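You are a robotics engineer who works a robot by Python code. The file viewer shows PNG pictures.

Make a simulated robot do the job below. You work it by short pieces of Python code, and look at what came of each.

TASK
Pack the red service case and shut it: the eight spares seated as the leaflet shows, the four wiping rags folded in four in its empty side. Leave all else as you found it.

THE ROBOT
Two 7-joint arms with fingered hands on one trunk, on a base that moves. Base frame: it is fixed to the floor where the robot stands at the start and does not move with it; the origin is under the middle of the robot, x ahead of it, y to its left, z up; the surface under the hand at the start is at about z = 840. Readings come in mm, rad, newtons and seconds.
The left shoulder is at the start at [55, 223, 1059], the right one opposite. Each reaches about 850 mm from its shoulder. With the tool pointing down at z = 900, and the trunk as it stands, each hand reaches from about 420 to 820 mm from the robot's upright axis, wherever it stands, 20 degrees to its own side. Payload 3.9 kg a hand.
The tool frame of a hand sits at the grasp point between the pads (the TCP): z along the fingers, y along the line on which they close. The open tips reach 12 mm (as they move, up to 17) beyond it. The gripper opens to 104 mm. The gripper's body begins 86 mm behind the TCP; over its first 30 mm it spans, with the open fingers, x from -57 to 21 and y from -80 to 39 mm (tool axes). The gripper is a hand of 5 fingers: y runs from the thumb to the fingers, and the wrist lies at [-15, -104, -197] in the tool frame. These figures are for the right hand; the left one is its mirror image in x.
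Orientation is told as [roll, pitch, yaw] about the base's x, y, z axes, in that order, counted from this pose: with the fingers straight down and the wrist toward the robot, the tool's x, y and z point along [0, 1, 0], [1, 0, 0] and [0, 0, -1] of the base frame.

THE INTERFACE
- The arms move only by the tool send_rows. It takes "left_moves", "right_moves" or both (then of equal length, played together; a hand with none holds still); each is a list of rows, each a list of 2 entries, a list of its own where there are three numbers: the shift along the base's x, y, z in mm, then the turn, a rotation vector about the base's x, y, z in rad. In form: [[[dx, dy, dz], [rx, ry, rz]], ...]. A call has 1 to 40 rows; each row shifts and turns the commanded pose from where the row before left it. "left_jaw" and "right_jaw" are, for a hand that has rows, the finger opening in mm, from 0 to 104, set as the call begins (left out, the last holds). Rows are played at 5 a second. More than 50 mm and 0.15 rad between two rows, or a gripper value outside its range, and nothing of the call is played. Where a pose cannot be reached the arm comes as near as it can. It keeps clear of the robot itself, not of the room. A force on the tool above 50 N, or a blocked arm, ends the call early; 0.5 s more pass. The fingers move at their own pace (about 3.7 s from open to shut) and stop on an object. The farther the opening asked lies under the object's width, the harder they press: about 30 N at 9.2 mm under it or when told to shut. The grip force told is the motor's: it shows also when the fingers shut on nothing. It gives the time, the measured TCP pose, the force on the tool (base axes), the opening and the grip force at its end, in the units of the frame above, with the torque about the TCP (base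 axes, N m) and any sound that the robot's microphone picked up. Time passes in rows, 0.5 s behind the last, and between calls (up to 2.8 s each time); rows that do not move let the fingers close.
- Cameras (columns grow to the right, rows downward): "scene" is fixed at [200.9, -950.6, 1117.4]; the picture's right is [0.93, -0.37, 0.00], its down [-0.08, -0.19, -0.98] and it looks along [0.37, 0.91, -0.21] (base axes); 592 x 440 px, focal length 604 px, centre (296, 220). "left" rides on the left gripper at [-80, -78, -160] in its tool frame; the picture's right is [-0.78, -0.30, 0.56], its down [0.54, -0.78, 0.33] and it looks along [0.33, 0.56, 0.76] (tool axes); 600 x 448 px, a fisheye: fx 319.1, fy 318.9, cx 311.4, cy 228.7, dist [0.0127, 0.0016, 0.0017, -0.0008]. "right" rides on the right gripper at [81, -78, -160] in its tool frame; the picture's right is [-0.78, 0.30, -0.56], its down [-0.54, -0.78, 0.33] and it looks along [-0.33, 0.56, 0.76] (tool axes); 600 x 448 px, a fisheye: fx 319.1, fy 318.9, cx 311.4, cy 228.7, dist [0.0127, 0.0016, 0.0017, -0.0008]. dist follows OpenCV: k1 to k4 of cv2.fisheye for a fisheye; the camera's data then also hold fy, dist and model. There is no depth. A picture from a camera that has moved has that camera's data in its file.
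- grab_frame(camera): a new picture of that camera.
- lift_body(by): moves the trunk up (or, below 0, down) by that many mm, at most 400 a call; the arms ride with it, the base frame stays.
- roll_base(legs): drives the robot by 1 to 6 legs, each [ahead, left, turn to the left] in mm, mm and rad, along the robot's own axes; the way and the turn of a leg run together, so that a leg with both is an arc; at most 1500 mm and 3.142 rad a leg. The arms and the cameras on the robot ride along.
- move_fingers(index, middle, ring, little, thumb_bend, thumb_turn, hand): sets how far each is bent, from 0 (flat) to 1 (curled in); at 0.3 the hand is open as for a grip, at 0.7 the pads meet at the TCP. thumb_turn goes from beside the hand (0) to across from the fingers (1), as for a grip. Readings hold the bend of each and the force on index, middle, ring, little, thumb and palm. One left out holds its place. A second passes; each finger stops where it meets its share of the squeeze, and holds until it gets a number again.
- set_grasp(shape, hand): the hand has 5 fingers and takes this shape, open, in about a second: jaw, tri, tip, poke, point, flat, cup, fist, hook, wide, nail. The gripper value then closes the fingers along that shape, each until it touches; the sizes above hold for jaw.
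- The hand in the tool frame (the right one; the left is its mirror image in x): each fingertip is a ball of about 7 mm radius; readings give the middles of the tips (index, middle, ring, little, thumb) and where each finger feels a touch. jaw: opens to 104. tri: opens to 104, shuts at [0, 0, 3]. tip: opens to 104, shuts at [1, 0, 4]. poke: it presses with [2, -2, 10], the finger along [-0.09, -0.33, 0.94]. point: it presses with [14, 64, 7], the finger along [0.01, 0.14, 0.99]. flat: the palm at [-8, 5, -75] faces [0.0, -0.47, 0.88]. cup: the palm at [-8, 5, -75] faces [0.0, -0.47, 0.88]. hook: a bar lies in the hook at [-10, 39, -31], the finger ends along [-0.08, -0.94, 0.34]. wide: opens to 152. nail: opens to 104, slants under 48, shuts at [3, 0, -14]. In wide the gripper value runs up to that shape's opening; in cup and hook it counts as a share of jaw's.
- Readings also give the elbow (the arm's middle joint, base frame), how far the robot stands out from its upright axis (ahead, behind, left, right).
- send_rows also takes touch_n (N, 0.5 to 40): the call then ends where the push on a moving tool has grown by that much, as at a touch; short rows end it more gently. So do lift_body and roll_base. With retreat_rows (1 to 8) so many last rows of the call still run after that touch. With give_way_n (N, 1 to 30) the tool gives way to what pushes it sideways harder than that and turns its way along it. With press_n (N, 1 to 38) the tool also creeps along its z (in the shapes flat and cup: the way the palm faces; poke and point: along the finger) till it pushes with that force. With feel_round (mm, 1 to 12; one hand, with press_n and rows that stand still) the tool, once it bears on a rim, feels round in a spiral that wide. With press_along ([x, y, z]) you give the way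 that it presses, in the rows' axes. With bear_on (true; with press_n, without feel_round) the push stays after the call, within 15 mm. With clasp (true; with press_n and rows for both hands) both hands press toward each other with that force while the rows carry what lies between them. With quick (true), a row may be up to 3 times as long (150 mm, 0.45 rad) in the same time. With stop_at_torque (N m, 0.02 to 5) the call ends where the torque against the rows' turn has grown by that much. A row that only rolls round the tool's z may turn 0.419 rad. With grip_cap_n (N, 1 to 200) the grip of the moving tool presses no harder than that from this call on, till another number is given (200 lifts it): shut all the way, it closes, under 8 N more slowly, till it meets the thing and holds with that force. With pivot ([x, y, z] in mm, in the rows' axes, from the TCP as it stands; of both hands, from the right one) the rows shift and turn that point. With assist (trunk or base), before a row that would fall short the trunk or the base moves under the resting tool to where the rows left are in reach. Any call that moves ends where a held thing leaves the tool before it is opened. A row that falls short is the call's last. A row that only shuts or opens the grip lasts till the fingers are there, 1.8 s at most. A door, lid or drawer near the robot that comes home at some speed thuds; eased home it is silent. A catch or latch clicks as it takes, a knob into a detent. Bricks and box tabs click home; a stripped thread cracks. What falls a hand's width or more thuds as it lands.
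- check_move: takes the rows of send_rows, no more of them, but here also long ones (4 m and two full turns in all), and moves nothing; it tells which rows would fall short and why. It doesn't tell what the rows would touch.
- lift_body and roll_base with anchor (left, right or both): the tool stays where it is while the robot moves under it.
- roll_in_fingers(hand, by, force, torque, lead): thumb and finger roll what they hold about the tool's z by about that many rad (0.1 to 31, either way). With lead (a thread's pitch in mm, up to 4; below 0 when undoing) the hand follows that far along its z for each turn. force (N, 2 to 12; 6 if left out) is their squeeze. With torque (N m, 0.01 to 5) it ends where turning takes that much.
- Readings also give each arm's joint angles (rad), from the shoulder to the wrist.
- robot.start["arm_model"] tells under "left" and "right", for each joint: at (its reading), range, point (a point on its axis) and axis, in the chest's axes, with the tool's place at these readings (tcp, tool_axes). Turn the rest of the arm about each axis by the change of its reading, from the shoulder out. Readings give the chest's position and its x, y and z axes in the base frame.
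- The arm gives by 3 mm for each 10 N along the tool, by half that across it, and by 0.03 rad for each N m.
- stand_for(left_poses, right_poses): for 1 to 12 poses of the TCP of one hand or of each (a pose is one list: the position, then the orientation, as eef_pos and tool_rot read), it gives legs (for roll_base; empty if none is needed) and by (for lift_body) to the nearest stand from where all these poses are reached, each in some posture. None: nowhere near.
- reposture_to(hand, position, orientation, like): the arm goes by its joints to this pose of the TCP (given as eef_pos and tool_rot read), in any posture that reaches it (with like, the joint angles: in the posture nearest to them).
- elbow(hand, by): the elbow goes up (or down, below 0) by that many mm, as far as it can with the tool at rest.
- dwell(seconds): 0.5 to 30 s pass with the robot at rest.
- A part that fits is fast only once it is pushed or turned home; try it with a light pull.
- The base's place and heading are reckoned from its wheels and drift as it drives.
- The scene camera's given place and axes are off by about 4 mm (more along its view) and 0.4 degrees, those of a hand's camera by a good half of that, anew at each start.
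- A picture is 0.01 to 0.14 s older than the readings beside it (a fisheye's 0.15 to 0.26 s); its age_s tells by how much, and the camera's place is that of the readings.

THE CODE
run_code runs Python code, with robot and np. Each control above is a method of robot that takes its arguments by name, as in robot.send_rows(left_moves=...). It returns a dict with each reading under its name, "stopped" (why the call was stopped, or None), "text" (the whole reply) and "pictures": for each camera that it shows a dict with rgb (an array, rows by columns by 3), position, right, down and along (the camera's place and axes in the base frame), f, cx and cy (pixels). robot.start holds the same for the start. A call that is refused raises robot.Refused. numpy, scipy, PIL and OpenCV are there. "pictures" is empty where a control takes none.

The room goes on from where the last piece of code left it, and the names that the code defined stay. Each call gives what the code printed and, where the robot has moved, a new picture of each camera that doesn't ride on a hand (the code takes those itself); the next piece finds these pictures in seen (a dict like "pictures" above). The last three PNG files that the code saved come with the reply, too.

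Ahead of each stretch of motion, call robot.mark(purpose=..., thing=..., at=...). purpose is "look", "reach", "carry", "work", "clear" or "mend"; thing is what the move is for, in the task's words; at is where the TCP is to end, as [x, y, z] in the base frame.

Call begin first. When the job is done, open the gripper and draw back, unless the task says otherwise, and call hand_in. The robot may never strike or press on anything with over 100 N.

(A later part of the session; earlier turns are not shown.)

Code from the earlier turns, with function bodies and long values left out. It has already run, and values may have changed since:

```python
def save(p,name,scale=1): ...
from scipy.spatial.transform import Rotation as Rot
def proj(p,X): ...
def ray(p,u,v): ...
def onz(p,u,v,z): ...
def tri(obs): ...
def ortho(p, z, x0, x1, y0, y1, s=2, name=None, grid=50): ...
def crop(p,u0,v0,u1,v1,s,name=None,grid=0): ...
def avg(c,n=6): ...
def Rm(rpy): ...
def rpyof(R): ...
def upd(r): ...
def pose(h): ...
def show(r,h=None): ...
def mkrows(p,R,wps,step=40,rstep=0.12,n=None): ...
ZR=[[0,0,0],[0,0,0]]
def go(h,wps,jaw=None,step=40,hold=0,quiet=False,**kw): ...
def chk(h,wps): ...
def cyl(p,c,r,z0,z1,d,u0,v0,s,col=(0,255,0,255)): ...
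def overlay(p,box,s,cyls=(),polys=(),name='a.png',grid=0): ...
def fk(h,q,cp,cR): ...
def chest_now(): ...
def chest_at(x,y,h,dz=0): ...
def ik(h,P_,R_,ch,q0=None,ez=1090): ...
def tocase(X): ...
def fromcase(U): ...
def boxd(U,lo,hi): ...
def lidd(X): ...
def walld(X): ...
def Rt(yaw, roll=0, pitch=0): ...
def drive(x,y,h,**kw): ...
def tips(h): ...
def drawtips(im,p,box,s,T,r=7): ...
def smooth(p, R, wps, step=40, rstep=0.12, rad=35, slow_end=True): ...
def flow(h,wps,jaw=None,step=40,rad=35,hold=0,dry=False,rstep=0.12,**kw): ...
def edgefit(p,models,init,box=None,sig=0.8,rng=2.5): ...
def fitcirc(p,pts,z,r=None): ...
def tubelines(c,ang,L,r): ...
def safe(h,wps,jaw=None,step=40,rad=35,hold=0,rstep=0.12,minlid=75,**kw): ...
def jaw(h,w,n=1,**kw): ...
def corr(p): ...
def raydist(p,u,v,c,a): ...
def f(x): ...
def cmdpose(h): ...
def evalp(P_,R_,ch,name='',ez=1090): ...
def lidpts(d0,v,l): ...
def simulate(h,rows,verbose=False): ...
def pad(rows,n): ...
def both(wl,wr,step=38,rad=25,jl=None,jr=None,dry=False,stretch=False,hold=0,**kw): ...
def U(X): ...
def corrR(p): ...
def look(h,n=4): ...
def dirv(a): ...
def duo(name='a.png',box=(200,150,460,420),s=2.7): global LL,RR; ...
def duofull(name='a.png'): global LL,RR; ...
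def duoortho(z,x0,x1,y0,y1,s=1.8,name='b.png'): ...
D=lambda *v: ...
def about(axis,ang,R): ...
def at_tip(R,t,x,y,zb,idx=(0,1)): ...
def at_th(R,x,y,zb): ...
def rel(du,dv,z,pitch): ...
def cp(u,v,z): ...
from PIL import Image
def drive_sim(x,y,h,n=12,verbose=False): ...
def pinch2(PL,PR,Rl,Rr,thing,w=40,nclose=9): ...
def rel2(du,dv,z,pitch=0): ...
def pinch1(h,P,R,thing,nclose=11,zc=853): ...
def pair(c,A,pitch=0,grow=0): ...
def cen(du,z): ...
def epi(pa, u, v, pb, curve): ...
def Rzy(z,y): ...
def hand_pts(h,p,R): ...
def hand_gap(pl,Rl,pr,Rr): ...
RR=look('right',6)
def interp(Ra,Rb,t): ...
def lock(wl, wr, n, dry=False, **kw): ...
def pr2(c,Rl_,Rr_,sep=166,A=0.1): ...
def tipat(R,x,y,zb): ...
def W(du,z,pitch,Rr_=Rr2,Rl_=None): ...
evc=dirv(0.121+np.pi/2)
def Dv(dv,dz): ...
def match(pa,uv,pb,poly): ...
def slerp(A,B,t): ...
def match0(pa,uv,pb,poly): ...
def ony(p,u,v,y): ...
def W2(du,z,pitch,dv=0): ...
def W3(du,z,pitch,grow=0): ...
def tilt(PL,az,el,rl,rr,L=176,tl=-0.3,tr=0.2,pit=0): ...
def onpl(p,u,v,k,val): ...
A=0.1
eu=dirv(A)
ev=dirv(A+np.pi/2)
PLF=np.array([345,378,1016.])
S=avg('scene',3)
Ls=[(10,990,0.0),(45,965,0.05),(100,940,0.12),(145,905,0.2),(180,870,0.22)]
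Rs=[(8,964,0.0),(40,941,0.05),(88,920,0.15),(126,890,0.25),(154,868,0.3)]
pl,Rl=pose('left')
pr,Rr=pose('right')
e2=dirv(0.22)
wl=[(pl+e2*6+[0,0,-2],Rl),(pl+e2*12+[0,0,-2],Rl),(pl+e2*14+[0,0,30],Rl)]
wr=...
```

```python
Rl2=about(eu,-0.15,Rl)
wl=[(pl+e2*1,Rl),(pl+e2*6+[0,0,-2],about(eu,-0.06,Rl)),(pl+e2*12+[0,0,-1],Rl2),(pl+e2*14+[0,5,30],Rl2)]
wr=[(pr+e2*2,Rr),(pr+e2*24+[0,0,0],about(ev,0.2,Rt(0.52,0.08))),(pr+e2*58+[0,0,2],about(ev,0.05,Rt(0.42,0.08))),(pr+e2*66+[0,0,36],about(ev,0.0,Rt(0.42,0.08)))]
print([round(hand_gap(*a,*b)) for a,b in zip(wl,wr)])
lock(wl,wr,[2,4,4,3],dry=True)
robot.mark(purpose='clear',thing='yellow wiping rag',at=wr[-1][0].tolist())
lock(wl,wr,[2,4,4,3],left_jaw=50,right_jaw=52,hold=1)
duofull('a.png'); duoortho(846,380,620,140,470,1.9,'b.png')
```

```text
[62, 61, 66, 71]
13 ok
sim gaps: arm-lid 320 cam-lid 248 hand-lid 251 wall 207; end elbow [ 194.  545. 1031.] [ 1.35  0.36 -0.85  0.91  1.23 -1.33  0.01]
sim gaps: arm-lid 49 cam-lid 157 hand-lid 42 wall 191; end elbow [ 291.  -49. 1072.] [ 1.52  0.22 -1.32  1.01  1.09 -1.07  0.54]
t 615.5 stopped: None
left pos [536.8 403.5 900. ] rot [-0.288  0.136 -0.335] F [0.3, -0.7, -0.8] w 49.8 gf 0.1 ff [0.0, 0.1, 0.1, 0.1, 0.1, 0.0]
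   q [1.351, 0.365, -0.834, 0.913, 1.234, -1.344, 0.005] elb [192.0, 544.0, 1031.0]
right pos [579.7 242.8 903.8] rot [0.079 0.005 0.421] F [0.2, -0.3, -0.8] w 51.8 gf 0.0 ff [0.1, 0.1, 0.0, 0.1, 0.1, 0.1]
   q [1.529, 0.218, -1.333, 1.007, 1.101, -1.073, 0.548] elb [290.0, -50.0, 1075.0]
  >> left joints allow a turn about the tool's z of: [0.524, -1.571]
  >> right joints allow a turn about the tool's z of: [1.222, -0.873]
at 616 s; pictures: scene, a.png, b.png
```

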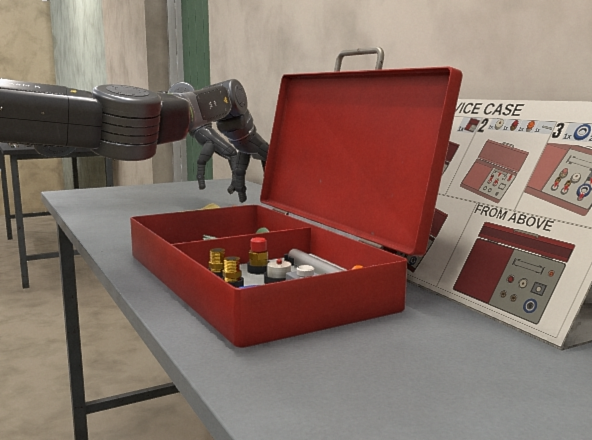

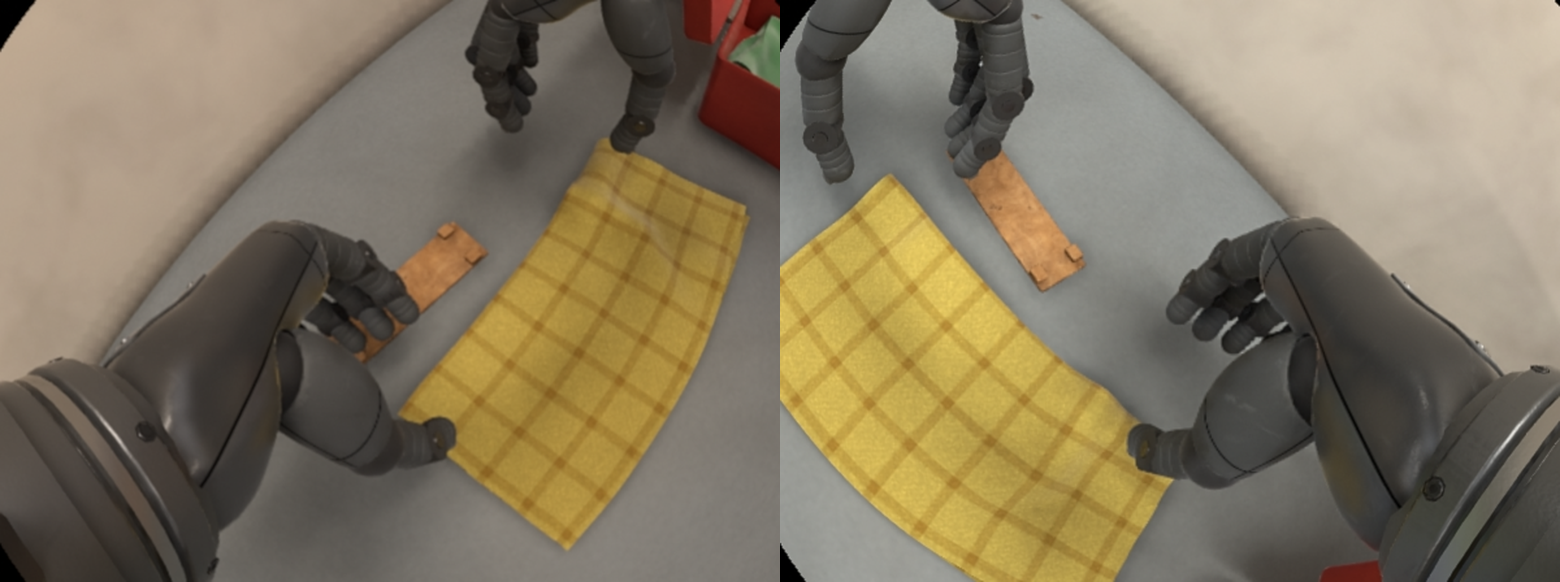

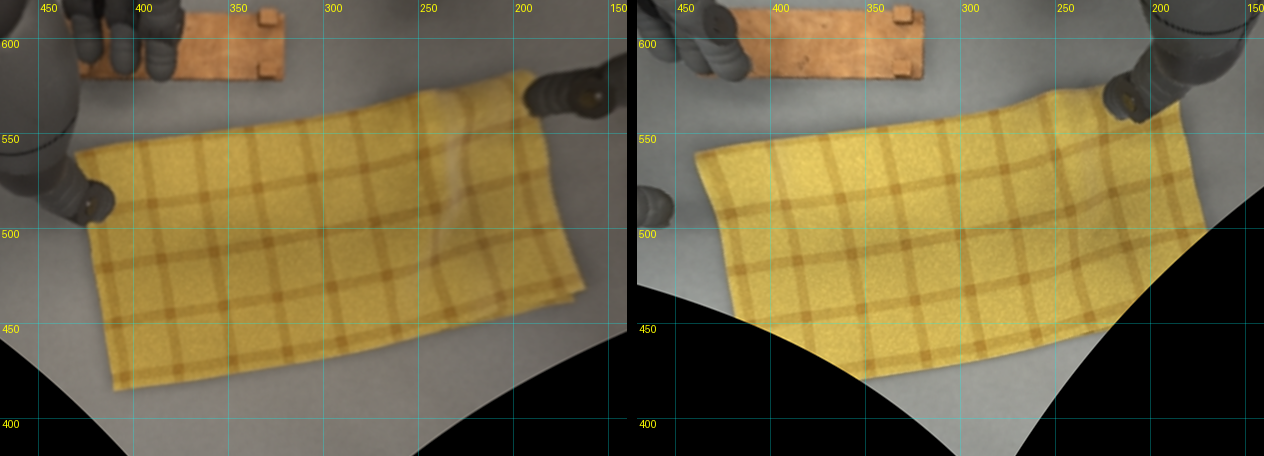

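```python
P=np.array([481.5,300.5,853]); R=Rt(0.19+np.pi/2)
pl,Rl=pose('left'); pr,Rr=pose('right')
wl=[(np.array([500,460,960.]),Rt(-0.35,-0.1)),(np.array([440,490,985.]),Rt(-0.35))]
wr=[(np.array([530,262,930.]),Rt(0.9)),(np.r_[P[:2],915],R)]
both(wl,wr,dry=True,stretch=True)
rl=smooth(pl,Rl,wl,38,0.12,25); rr=smooth(pr,Rr,wr,38,0.12,25); print(len(rl),len(rr))
def gaps(rl,rr):
    (a,A_),(b,B_)=pose('left'),pose('right'); n=max(len(rl),len(rr)); g=[]
    for x,y in zip(pad(rl,n),pad(rr,n)):
        a=a+x[0]; A_=Rot.from_rotvec(x[1]).as_matrix()@A_; b=b+y[0]; B_=Rot.from_rotvec(y[1]).as_matrix()@B_; g.append(round(hand_gap(a,A_,b,B_)))
    return g
print(gaps(rl,rr))
flow('right',wr+[(P,R)],dry=True)
```

```text
12 rows ok
sim gaps: arm-lid 363 cam-lid 290 hand-lid 269 wall 213; end elbow [ 107.  655. 1037.] [ 1.29  0.79 -0.77  1.62  1.19 -1.45  0.15]
sim gaps: arm-lid 78 cam-lid 173 hand-lid 62 wall 202; end elbow [ 288.    5. 1071.] [ 1.51  0.05 -1.14  0.77  1.69 -1.37 -1.  ]
5 12
[89, 110, 131, 143, 155, 144, 134, 127, 121, 117, 113, 107]
sim gaps: arm-lid 71 cam-lid 161 hand-lid 62 wall 203; end elbow [ 282.    8. 1040.] [ 1.41  0.04 -1.17  0.73  1.67 -1.3  -1.07]
13 every row is in reach
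at 616 s; pictures: scene
```

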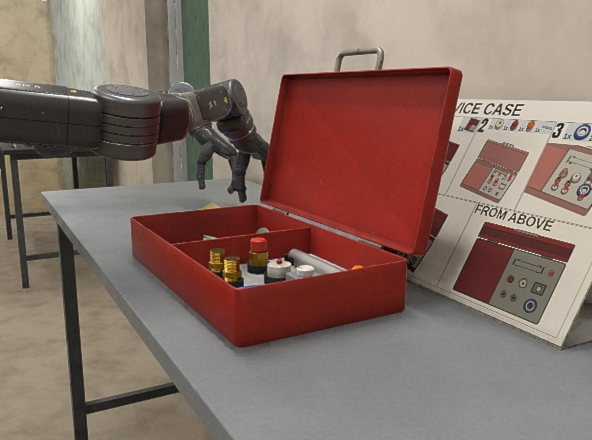

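```python
robot.mark(purpose='reach',thing='yellow wiping rag (second fold)',at=P.tolist())
wr=[(np.array([530,262,930.]),Rt(0.9)),(np.r_[P[:2],912],R),(np.r_[P[:2],864],R)]
both(wl,wr,jr=52,step=30,rad=15)
r=upd(robot.send_rows(right_moves=[D(0,0,-5),D(0,0,-3)]+[ZR]*3,press_n=5)); show(r,'right')
if abs(r['right_eef_pos'][2]-854)<3.5:
    robot.mark(purpose='work',thing='yellow wiping rag (pinch)',at=list(map(float,pose('right')[0])))
    r=upd(robot.send_rows(right_moves=[ZR]*11,right_jaw=0,grip_cap_n=25,press_n=5)); show(r,'right')
print(tips('right').round())
duofull('a.png')
```

```text
t 618.8 stopped: None
left pos [439.5 490.3 985.1] rot [ 0.     0.002 -0.346] F [-0.1, -0.7, -0.7] w 49.8 gf 0.1 ff [0.0, 0.0, 0.0, 0.1, 0.1, 0.0]
   q [1.299, 0.801, -0.794, 1.623, 1.203, -1.442, 0.159] elb [104.0, 655.0, 1042.0]
right pos [481.2 301.8 863.7] rot [ 0.003 -0.005  1.759] F [-0.1, -0.5, -0.4] w 51.8 gf 0.0 ff [0.0, 0.0, 0.0, 0.0, 0.1, 0.0]
   q [1.436, 0.047, -1.183, 0.738, 1.698, -1.302, -1.058] elb [282.0, 5.0, 1048.0]
  >> left joints allow a turn about the tool's z of: [1.571, -2.793]
  >> right joints allow a turn about the tool's z of: [2.793, -0.175]
t 619.9 stopped: None
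right pos [481.2 301.7 853. ] rot [ 0.    -0.005  1.759] F [-0.4, -0.3, 5.9] w 52.0 gf 0.0 ff [0.0, 0.0, 0.0, 0.1, 0.1, 0.0]
   q [1.419, 0.042, -1.182, 0.726, 1.689, -1.29, -1.073] elb [281.0, 6.0, 1042.0]
  >> right joints allow a turn about the tool's z of: [2.793, -0.175]
t 624.5 stopped: None
right pos [481.7 301.6 853.6] rot [ 0.    -0.005  1.759] F [0.8, -0.6, 3.9] w 0.0 gf 25.0 ff [0.1, 0.0, 0.0, 0.1, 0.0, 0.1]
   q [1.419, 0.042, -1.178, 0.726, 1.688, -1.29, -1.073] elb [281.0, 6.0, 1042.0]
  >> right joints allow a turn about the tool's z of: [2.793, -0.175]
[[474. 303. 850.]
 [494. 307. 849.]
 [509. 307. 854.]
 [523. 312. 866.]
 [482. 290. 851.]]
at 625 s; pictures: scene, a.png
```

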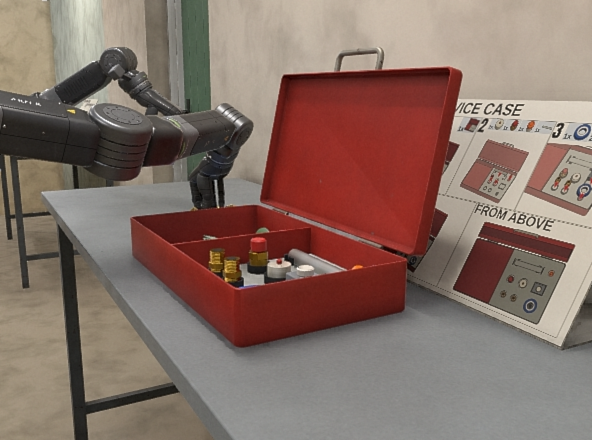

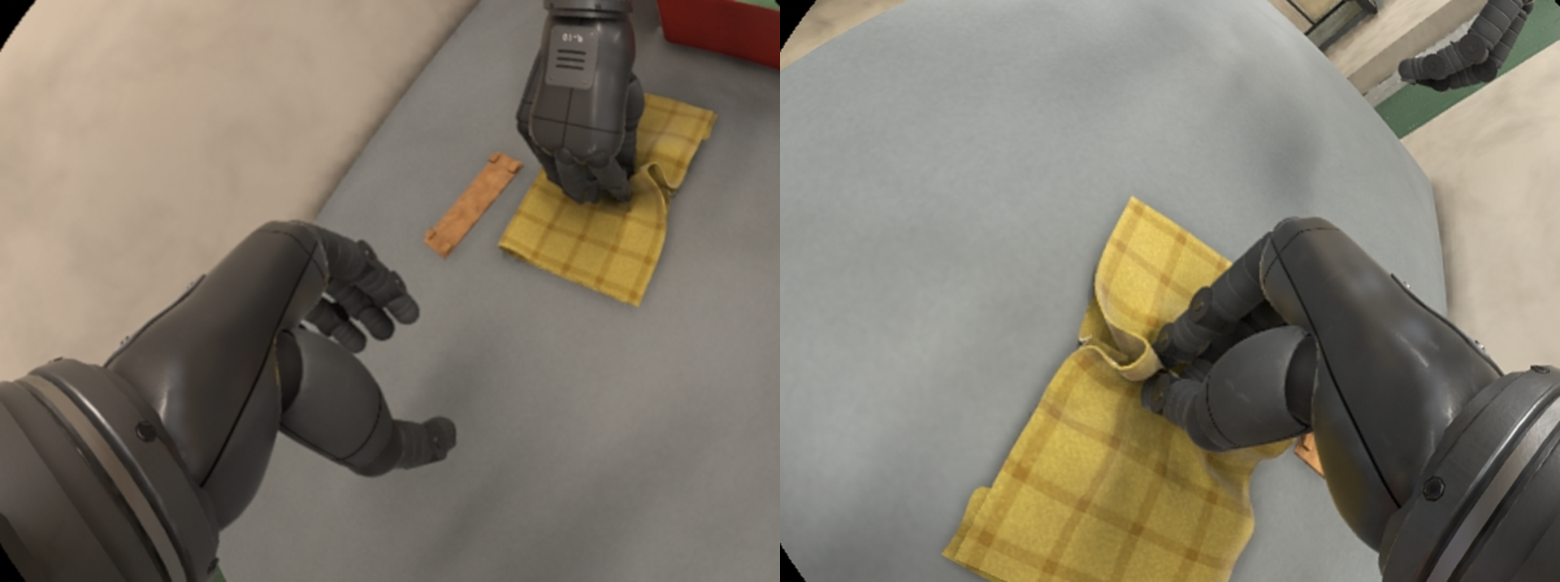

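```python
p,R=pose('right')
robot.mark(purpose='carry',thing='yellow wiping rag',at=[float(p[0]),float(p[1]),1012.])
r=upd(robot.send_rows(right_moves=[D(0,0,8),D(0,0,12),D(0,0,15),D(0,0,15)]+[ZR])); show(r,'right')
duofull('a.png')
```

```text
t 625.7 stopped: None
right pos [481.1 301.8 901.2] rot [ 0.002 -0.005  1.759] F [-0.1, -0.6, -0.8] w 0.0 gf 25.3 ff [0.0, 0.0, 0.1, 0.0, 0.0, 0.0]
   q [1.484, 0.051, -1.147, 0.764, 1.689, -1.356, -1.009] elb [285.0, 3.0, 1064.0]
  >> right joints allow a turn about the tool's z of: [2.793, -0.175]
at 626 s; pictures: scene, a.png
```

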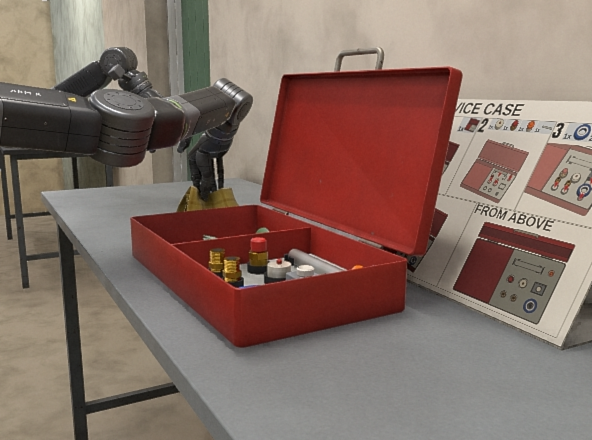

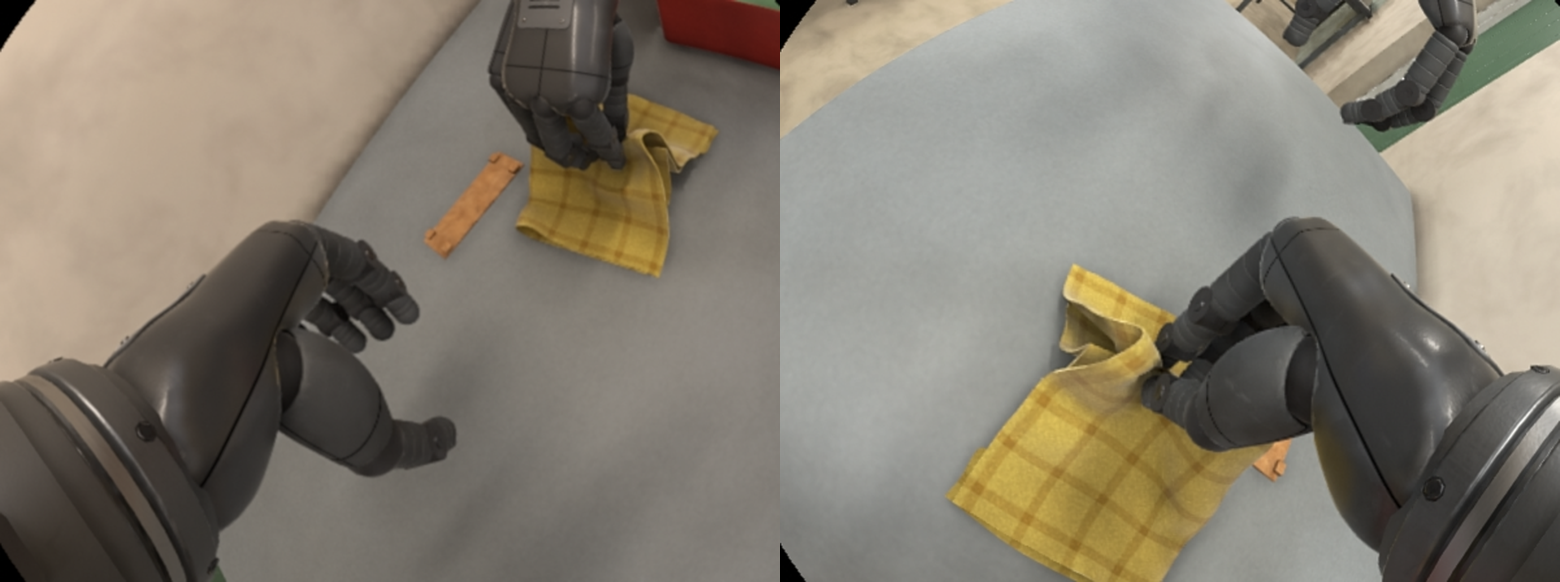

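```python
r=upd(robot.send_rows(right_moves=[D(-2,-1,20),D(-4,-2,25),D(-6,-4,25),D(-8,-6,24),D(-8,-8,16)]+[ZR]*2)); show(r,'right')
S=avg('scene',3); duofull('a.png'); crop(S,130,90,280,240,6,'b.png')
```

```text
t 627.4 stopped: None
right pos [ 452.9  280.3 1011.3] rot [ 0.002 -0.005  1.759] F [-0.1, -0.6, -0.9] w 0.0 gf 25.0 ff [0.0, 0.0, 0.0, 0.0, 0.1, 0.1]
   q [1.616, 0.162, -1.101, 0.995, 1.749, -1.48, -0.798] elb [292.0, -33.0, 1110.0]
  >> right joints allow a turn about the tool's z of: [2.967, -0.524]
at 629 s; pictures: scene, a.png, b.png
```

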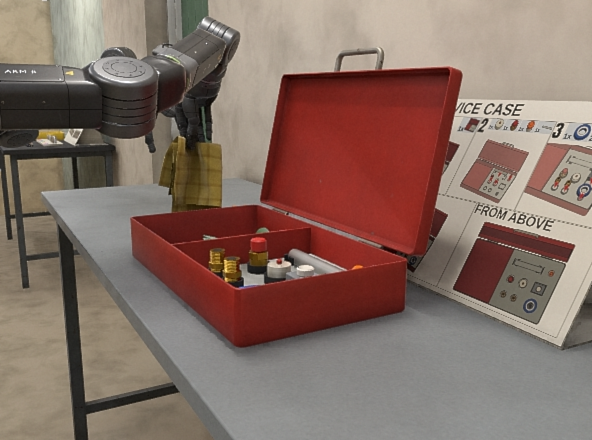

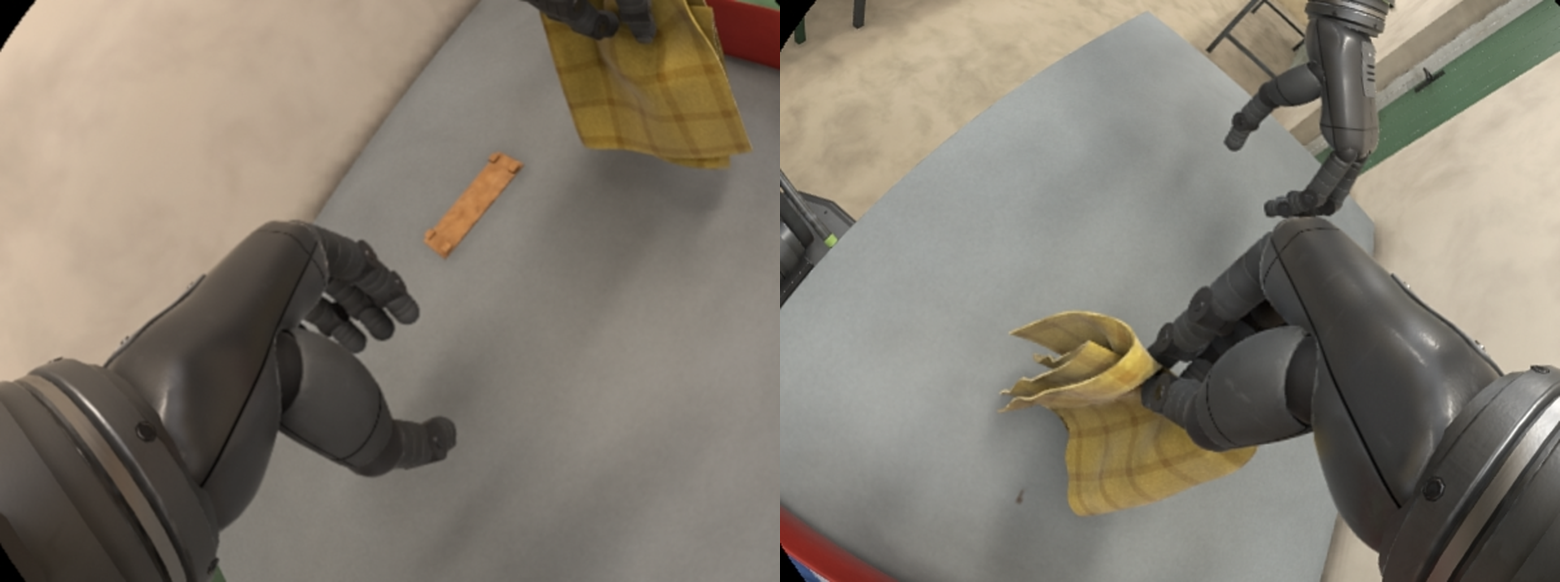

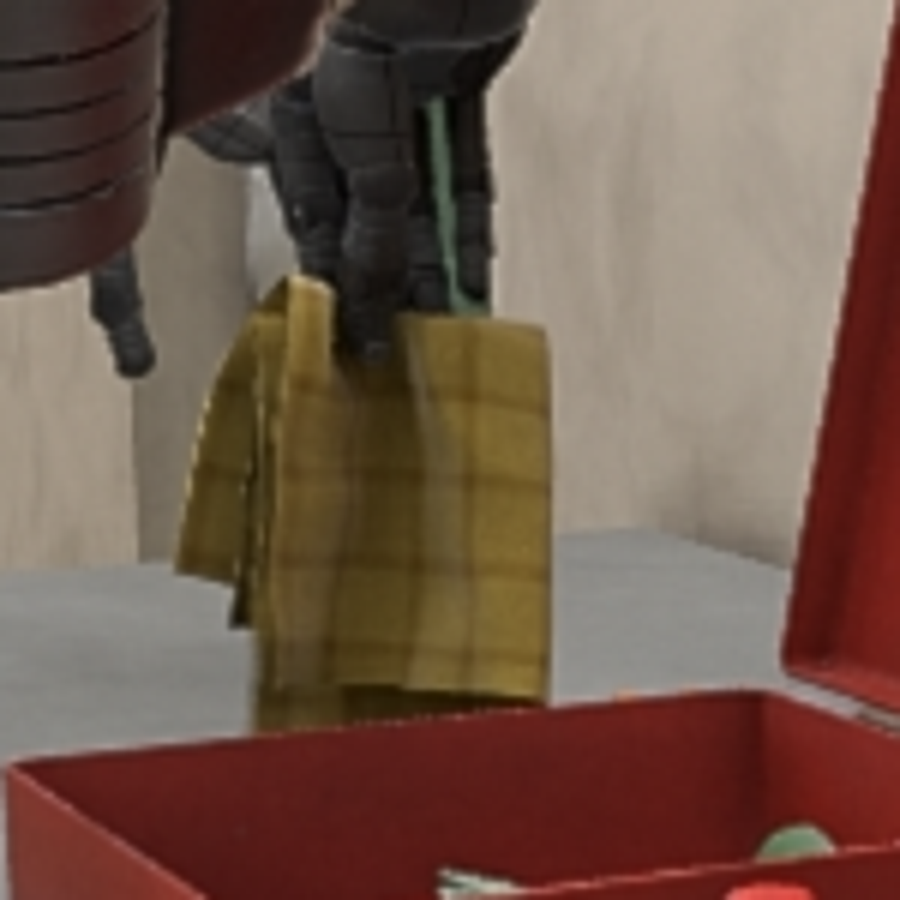

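```python
u=-172; Rc=Rt(0.125+np.pi/2)
wps=[(cp(u,60,1005),Rc),(cp(u,-15,978),Rc),(cp(u,-68,945),Rc),(cp(u,-110,913),Rc),(cp(u,-136,891),Rc)]
print([w[0].round() for w in wps])
p,R=pose('right'); simulate('right',smooth(p,R,wps,22,0.12,20),verbose=True)
flow('right',wps,step=22,rad=20,dry=True)
```

```text
[array([ 373.,  145., 1005.]), array([382.,  70., 978.]), array([388.,  18., 945.]), array([393., -24., 913.]), array([396., -50., 891.])]
[ 443.  262. 1010.] [113. 219. 108. 312.] [ 292.  -55. 1102.] [ 1.59  0.24 -1.09  1.11  1.75 -1.48 -0.75]
[ 432.  243. 1009.] [120. 227. 114. 326.] [ 290.  -79. 1096.] [ 1.57  0.31 -1.09  1.22  1.76 -1.47 -0.7 ]
[ 421.  225. 1009.] [129. 237. 123. 340.] [ 285. -101. 1091.] [ 1.55  0.38 -1.08  1.32  1.76 -1.47 -0.66]
[ 410.  206. 1008.] [140. 249. 134. 354.] [ 280. -123. 1086.] [ 1.53  0.45 -1.07  1.42  1.77 -1.47 -0.63]
[ 399.  188. 1007.] [153. 261. 144. 368.] [ 273. -143. 1082.] [ 1.51  0.51 -1.05  1.5   1.78 -1.47 -0.6 ]
[ 388.  170. 1006.] [166. 274. 156. 382.] [ 265. -163. 1079.] [ 1.5   0.58 -1.04  1.58  1.8  -1.47 -0.58]
[ 378.  151. 1005.] [179. 287. 162. 395.] [ 256. -182. 1076.] [ 1.48  0.64 -1.03  1.65  1.81 -1.47 -0.57]
[ 374.  132. 1000.] [183. 291. 160. 401.] [ 247. -198. 1073.] [ 1.46  0.69 -1.01  1.68  1.82 -1.47 -0.58]
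[377. 112. 993.] [182. 290. 155. 402.] [ 238. -212. 1069.] [ 1.43  0.74 -1.    1.69  1.84 -1.48 -0.63]
[379.  92. 986.] [180. 288. 151. 402.] [ 229. -225. 1066.] [ 1.41  0.79 -0.99  1.69  1.85 -1.48 -0.68]
[381.  72. 978.] [178. 286. 149. 402.] [ 219. -237. 1063.] [ 1.38  0.83 -0.98  1.69  1.87 -1.49 -0.73]
[384.  53. 967.] [176. 284. 147. 402.] [ 209. -248. 1059.] [ 1.35  0.87 -0.98  1.68  1.88 -1.49 -0.78]
[386.  35. 956.] [173. 281. 144. 402.] [ 200. -258. 1056.] [ 1.32  0.91 -0.97  1.68  1.88 -1.48 -0.83]
[388.  17. 944.] [170. 278. 141. 402.] [ 190. -267. 1053.] [ 1.29  0.95 -0.97  1.66  1.89 -1.48 -0.89]
[390.   0. 931.] [167. 275. 138. 402.] [ 181. -274. 1050.] [ 1.26  0.98 -0.97  1.65  1.9  -1.47 -0.95]
[392. -17. 918.] [164. 272. 135. 402.] [ 173. -281. 1048.] [ 1.23  1.01 -0.96  1.62  1.91 -1.47 -1.01]
[394. -34. 905.] [161. 269. 132. 402.] [ 166. -287. 1046.] [ 1.2   1.04 -0.96  1.6   1.91 -1.46 -1.07]
[396. -50. 891.] [158. 265. 129. 402.] [ 159. -291. 1043.] [ 1.17  1.06 -0.96  1.57  1.92 -1.46 -1.13]
sim gaps: arm-lid 113 cam-lid 219 hand-lid 108 wall 312; end elbow [ 159. -291. 1043.] [ 1.17  1.06 -0.96  1.57  1.92 -1.46 -1.13]
sim gaps: arm-lid 113 cam-lid 219 hand-lid 108 wall 312; end elbow [ 159. -291. 1043.] [ 1.17  1.06 -0.96  1.57  1.92 -1.46 -1.13]
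18 every row is in reach
at 629 s; pictures: scene
```

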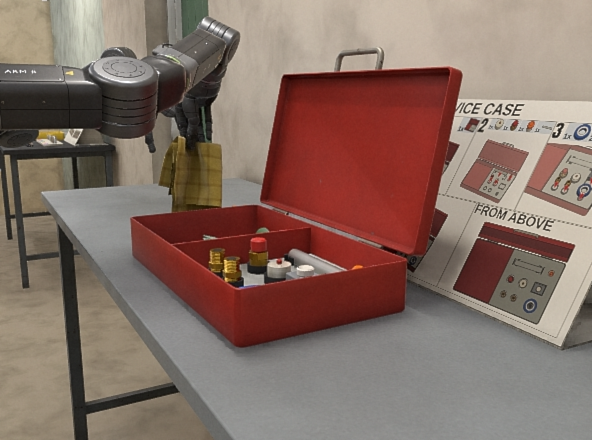

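```python
robot.mark(purpose='carry',thing='yellow wiping rag (into the case)',at=wps[-1][0].tolist())
flow('right',wps,step=22,rad=20,hold=1)
duofull('a.png')
```

```text
t 633.4 stopped: None
right pos [395.7 -49.3 891.3] rot [ 0.    -0.002  1.705] F [0.0, -0.2, -0.3] w 0.0 gf 25.3 ff [0.0, 0.0, 0.1, 0.0, 0.1, 0.1]
   q [1.168, 1.049, -0.946, 1.578, 1.913, -1.47, -1.122] elb [160.0, -293.0, 1040.0]
  >> right joints allow a turn about the tool's z of: [3.665, -2.094]
at 633 s; pictures: scene, a.png
```

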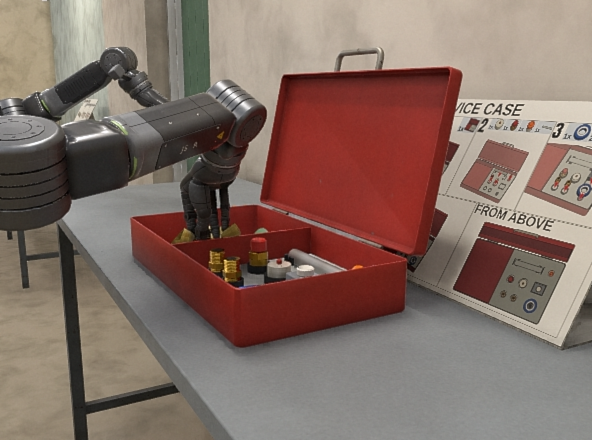

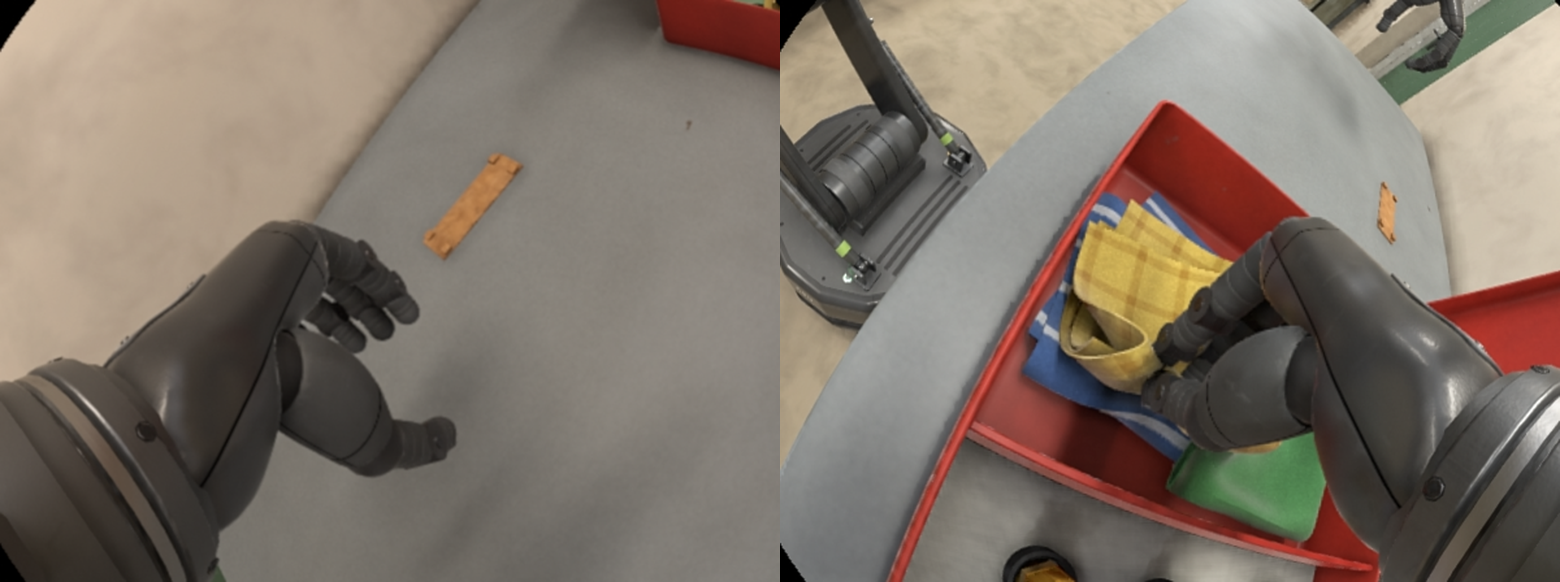

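```python
p,R=pose('right')
robot.mark(purpose='clear',thing='yellow wiping rag',at=(p-evc*26+[0,0,95]).tolist())
rows=[Dv(-3,-1),Dv(-4,-1),Dv(-4,0),Dv(-4,1),Dv(-4,5),Dv(-4,10),Dv(-3,18),Dv(0,28),Dv(0,34),ZR]
r=upd(robot.send_rows(right_moves=rows,right_jaw=32)); show(r,'right')
duofull('a.png'); ortho(RR,878,300,580,-130,120,3.2).save('b.png')
S=avg('scene',4); crop(S,120,190,300,270,7,'c.png',grid=10)
```

```text
t 635.8 stopped: None
right pos [399.  -75.9 985.5] rot [ 0.    -0.002  1.705] F [0.1, -0.5, -0.5] w 32.2 gf 0.2 ff [0.1, 0.0, 0.0, 0.0, 0.0, 0.0]
   q [1.356, 1.056, -0.895, 1.508, 1.986, -1.677, -1.058] elb [169.0, -293.0, 1073.0]
  >> right joints allow a turn about the tool's z of: [4.014, -1.92]
at 636 s; pictures: scene, a.png, b.png, c.png
```

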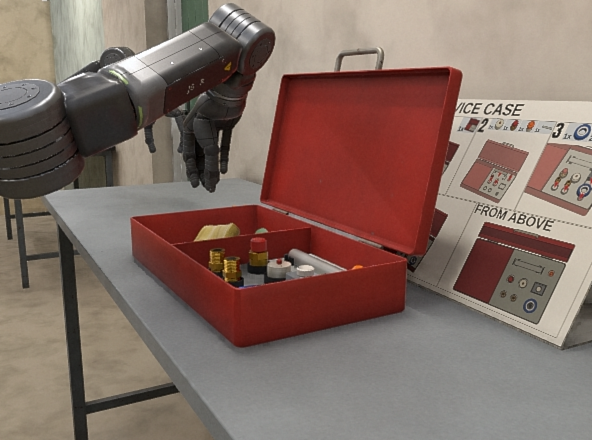

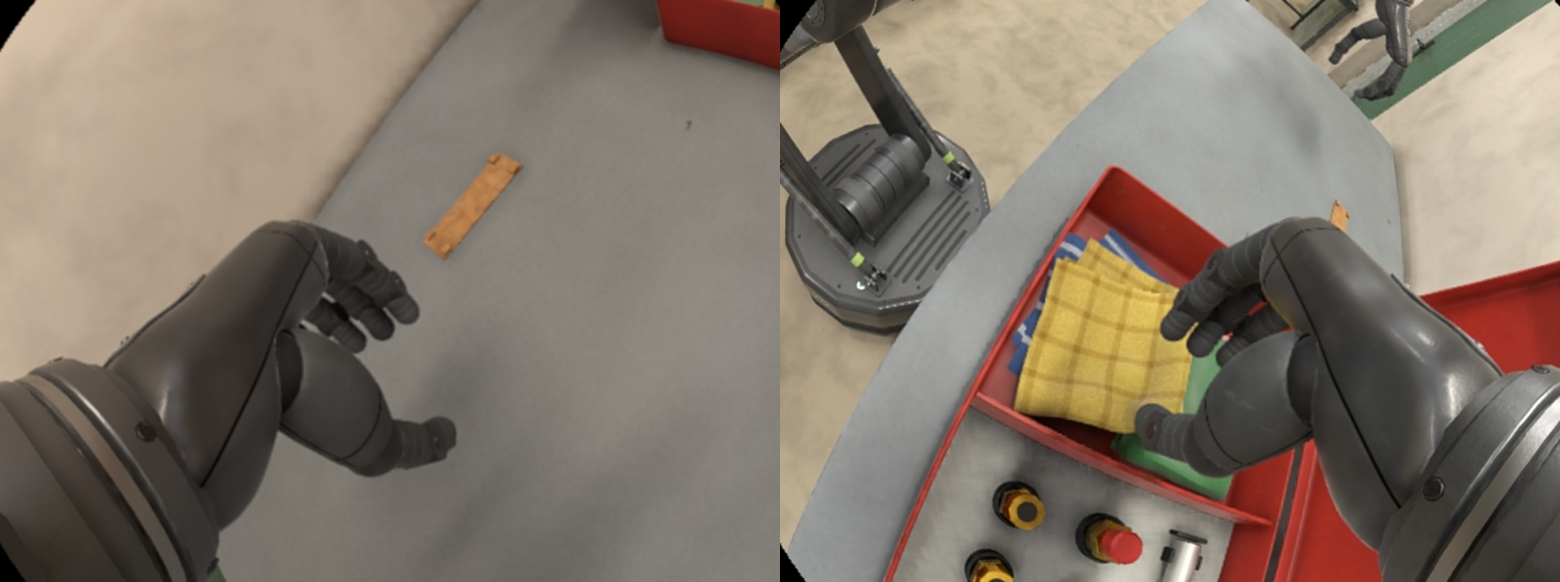

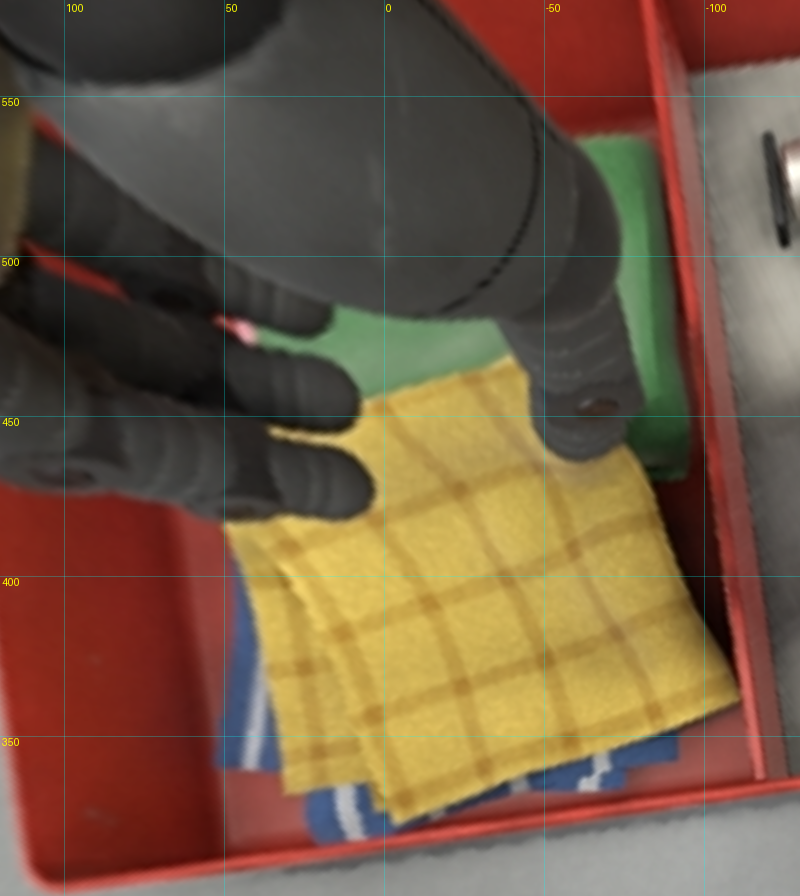

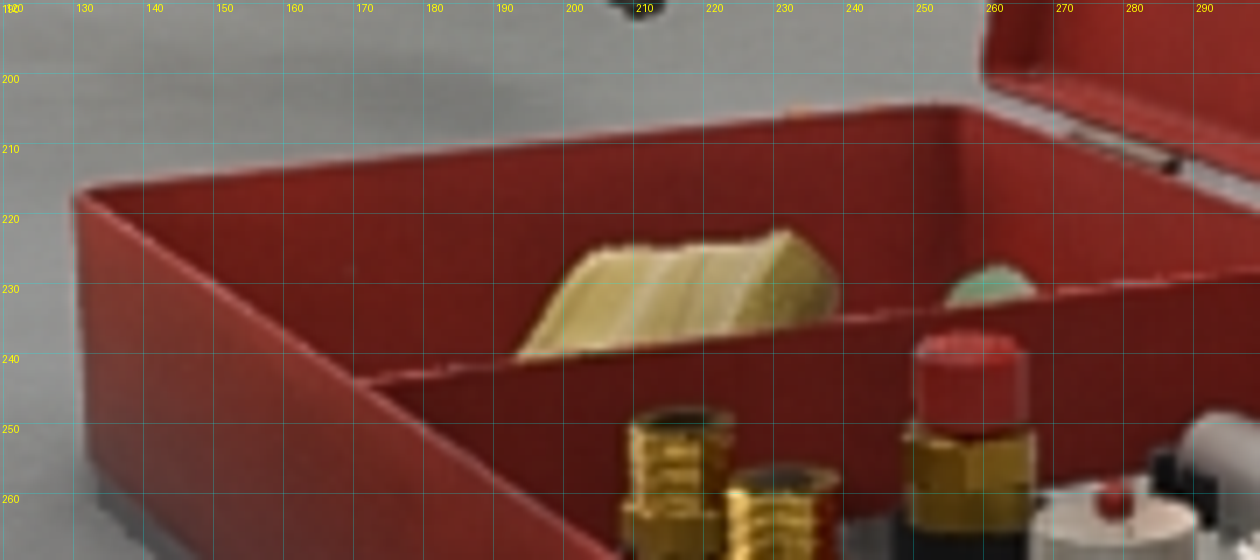

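```python
S=avg('scene',6)
a=crop(S,325,40,395,85,12,grid=5); a.save('a.png')
b=crop(S,395,50,475,110,10,grid=5); c_=crop(S,370,225,450,275,10,grid=5)
im=Image.new('RGB',(1600,600)); im.paste(b,(0,0)); im.paste(c_,(800,0)); im.save('b.png')
print(ony(S,232,222,-30),ony(S,204,225,-60))
```

```text
[461. -30. 910.] [408. -60. 916.]
at 636 s; pictures: a.png, b.png
```

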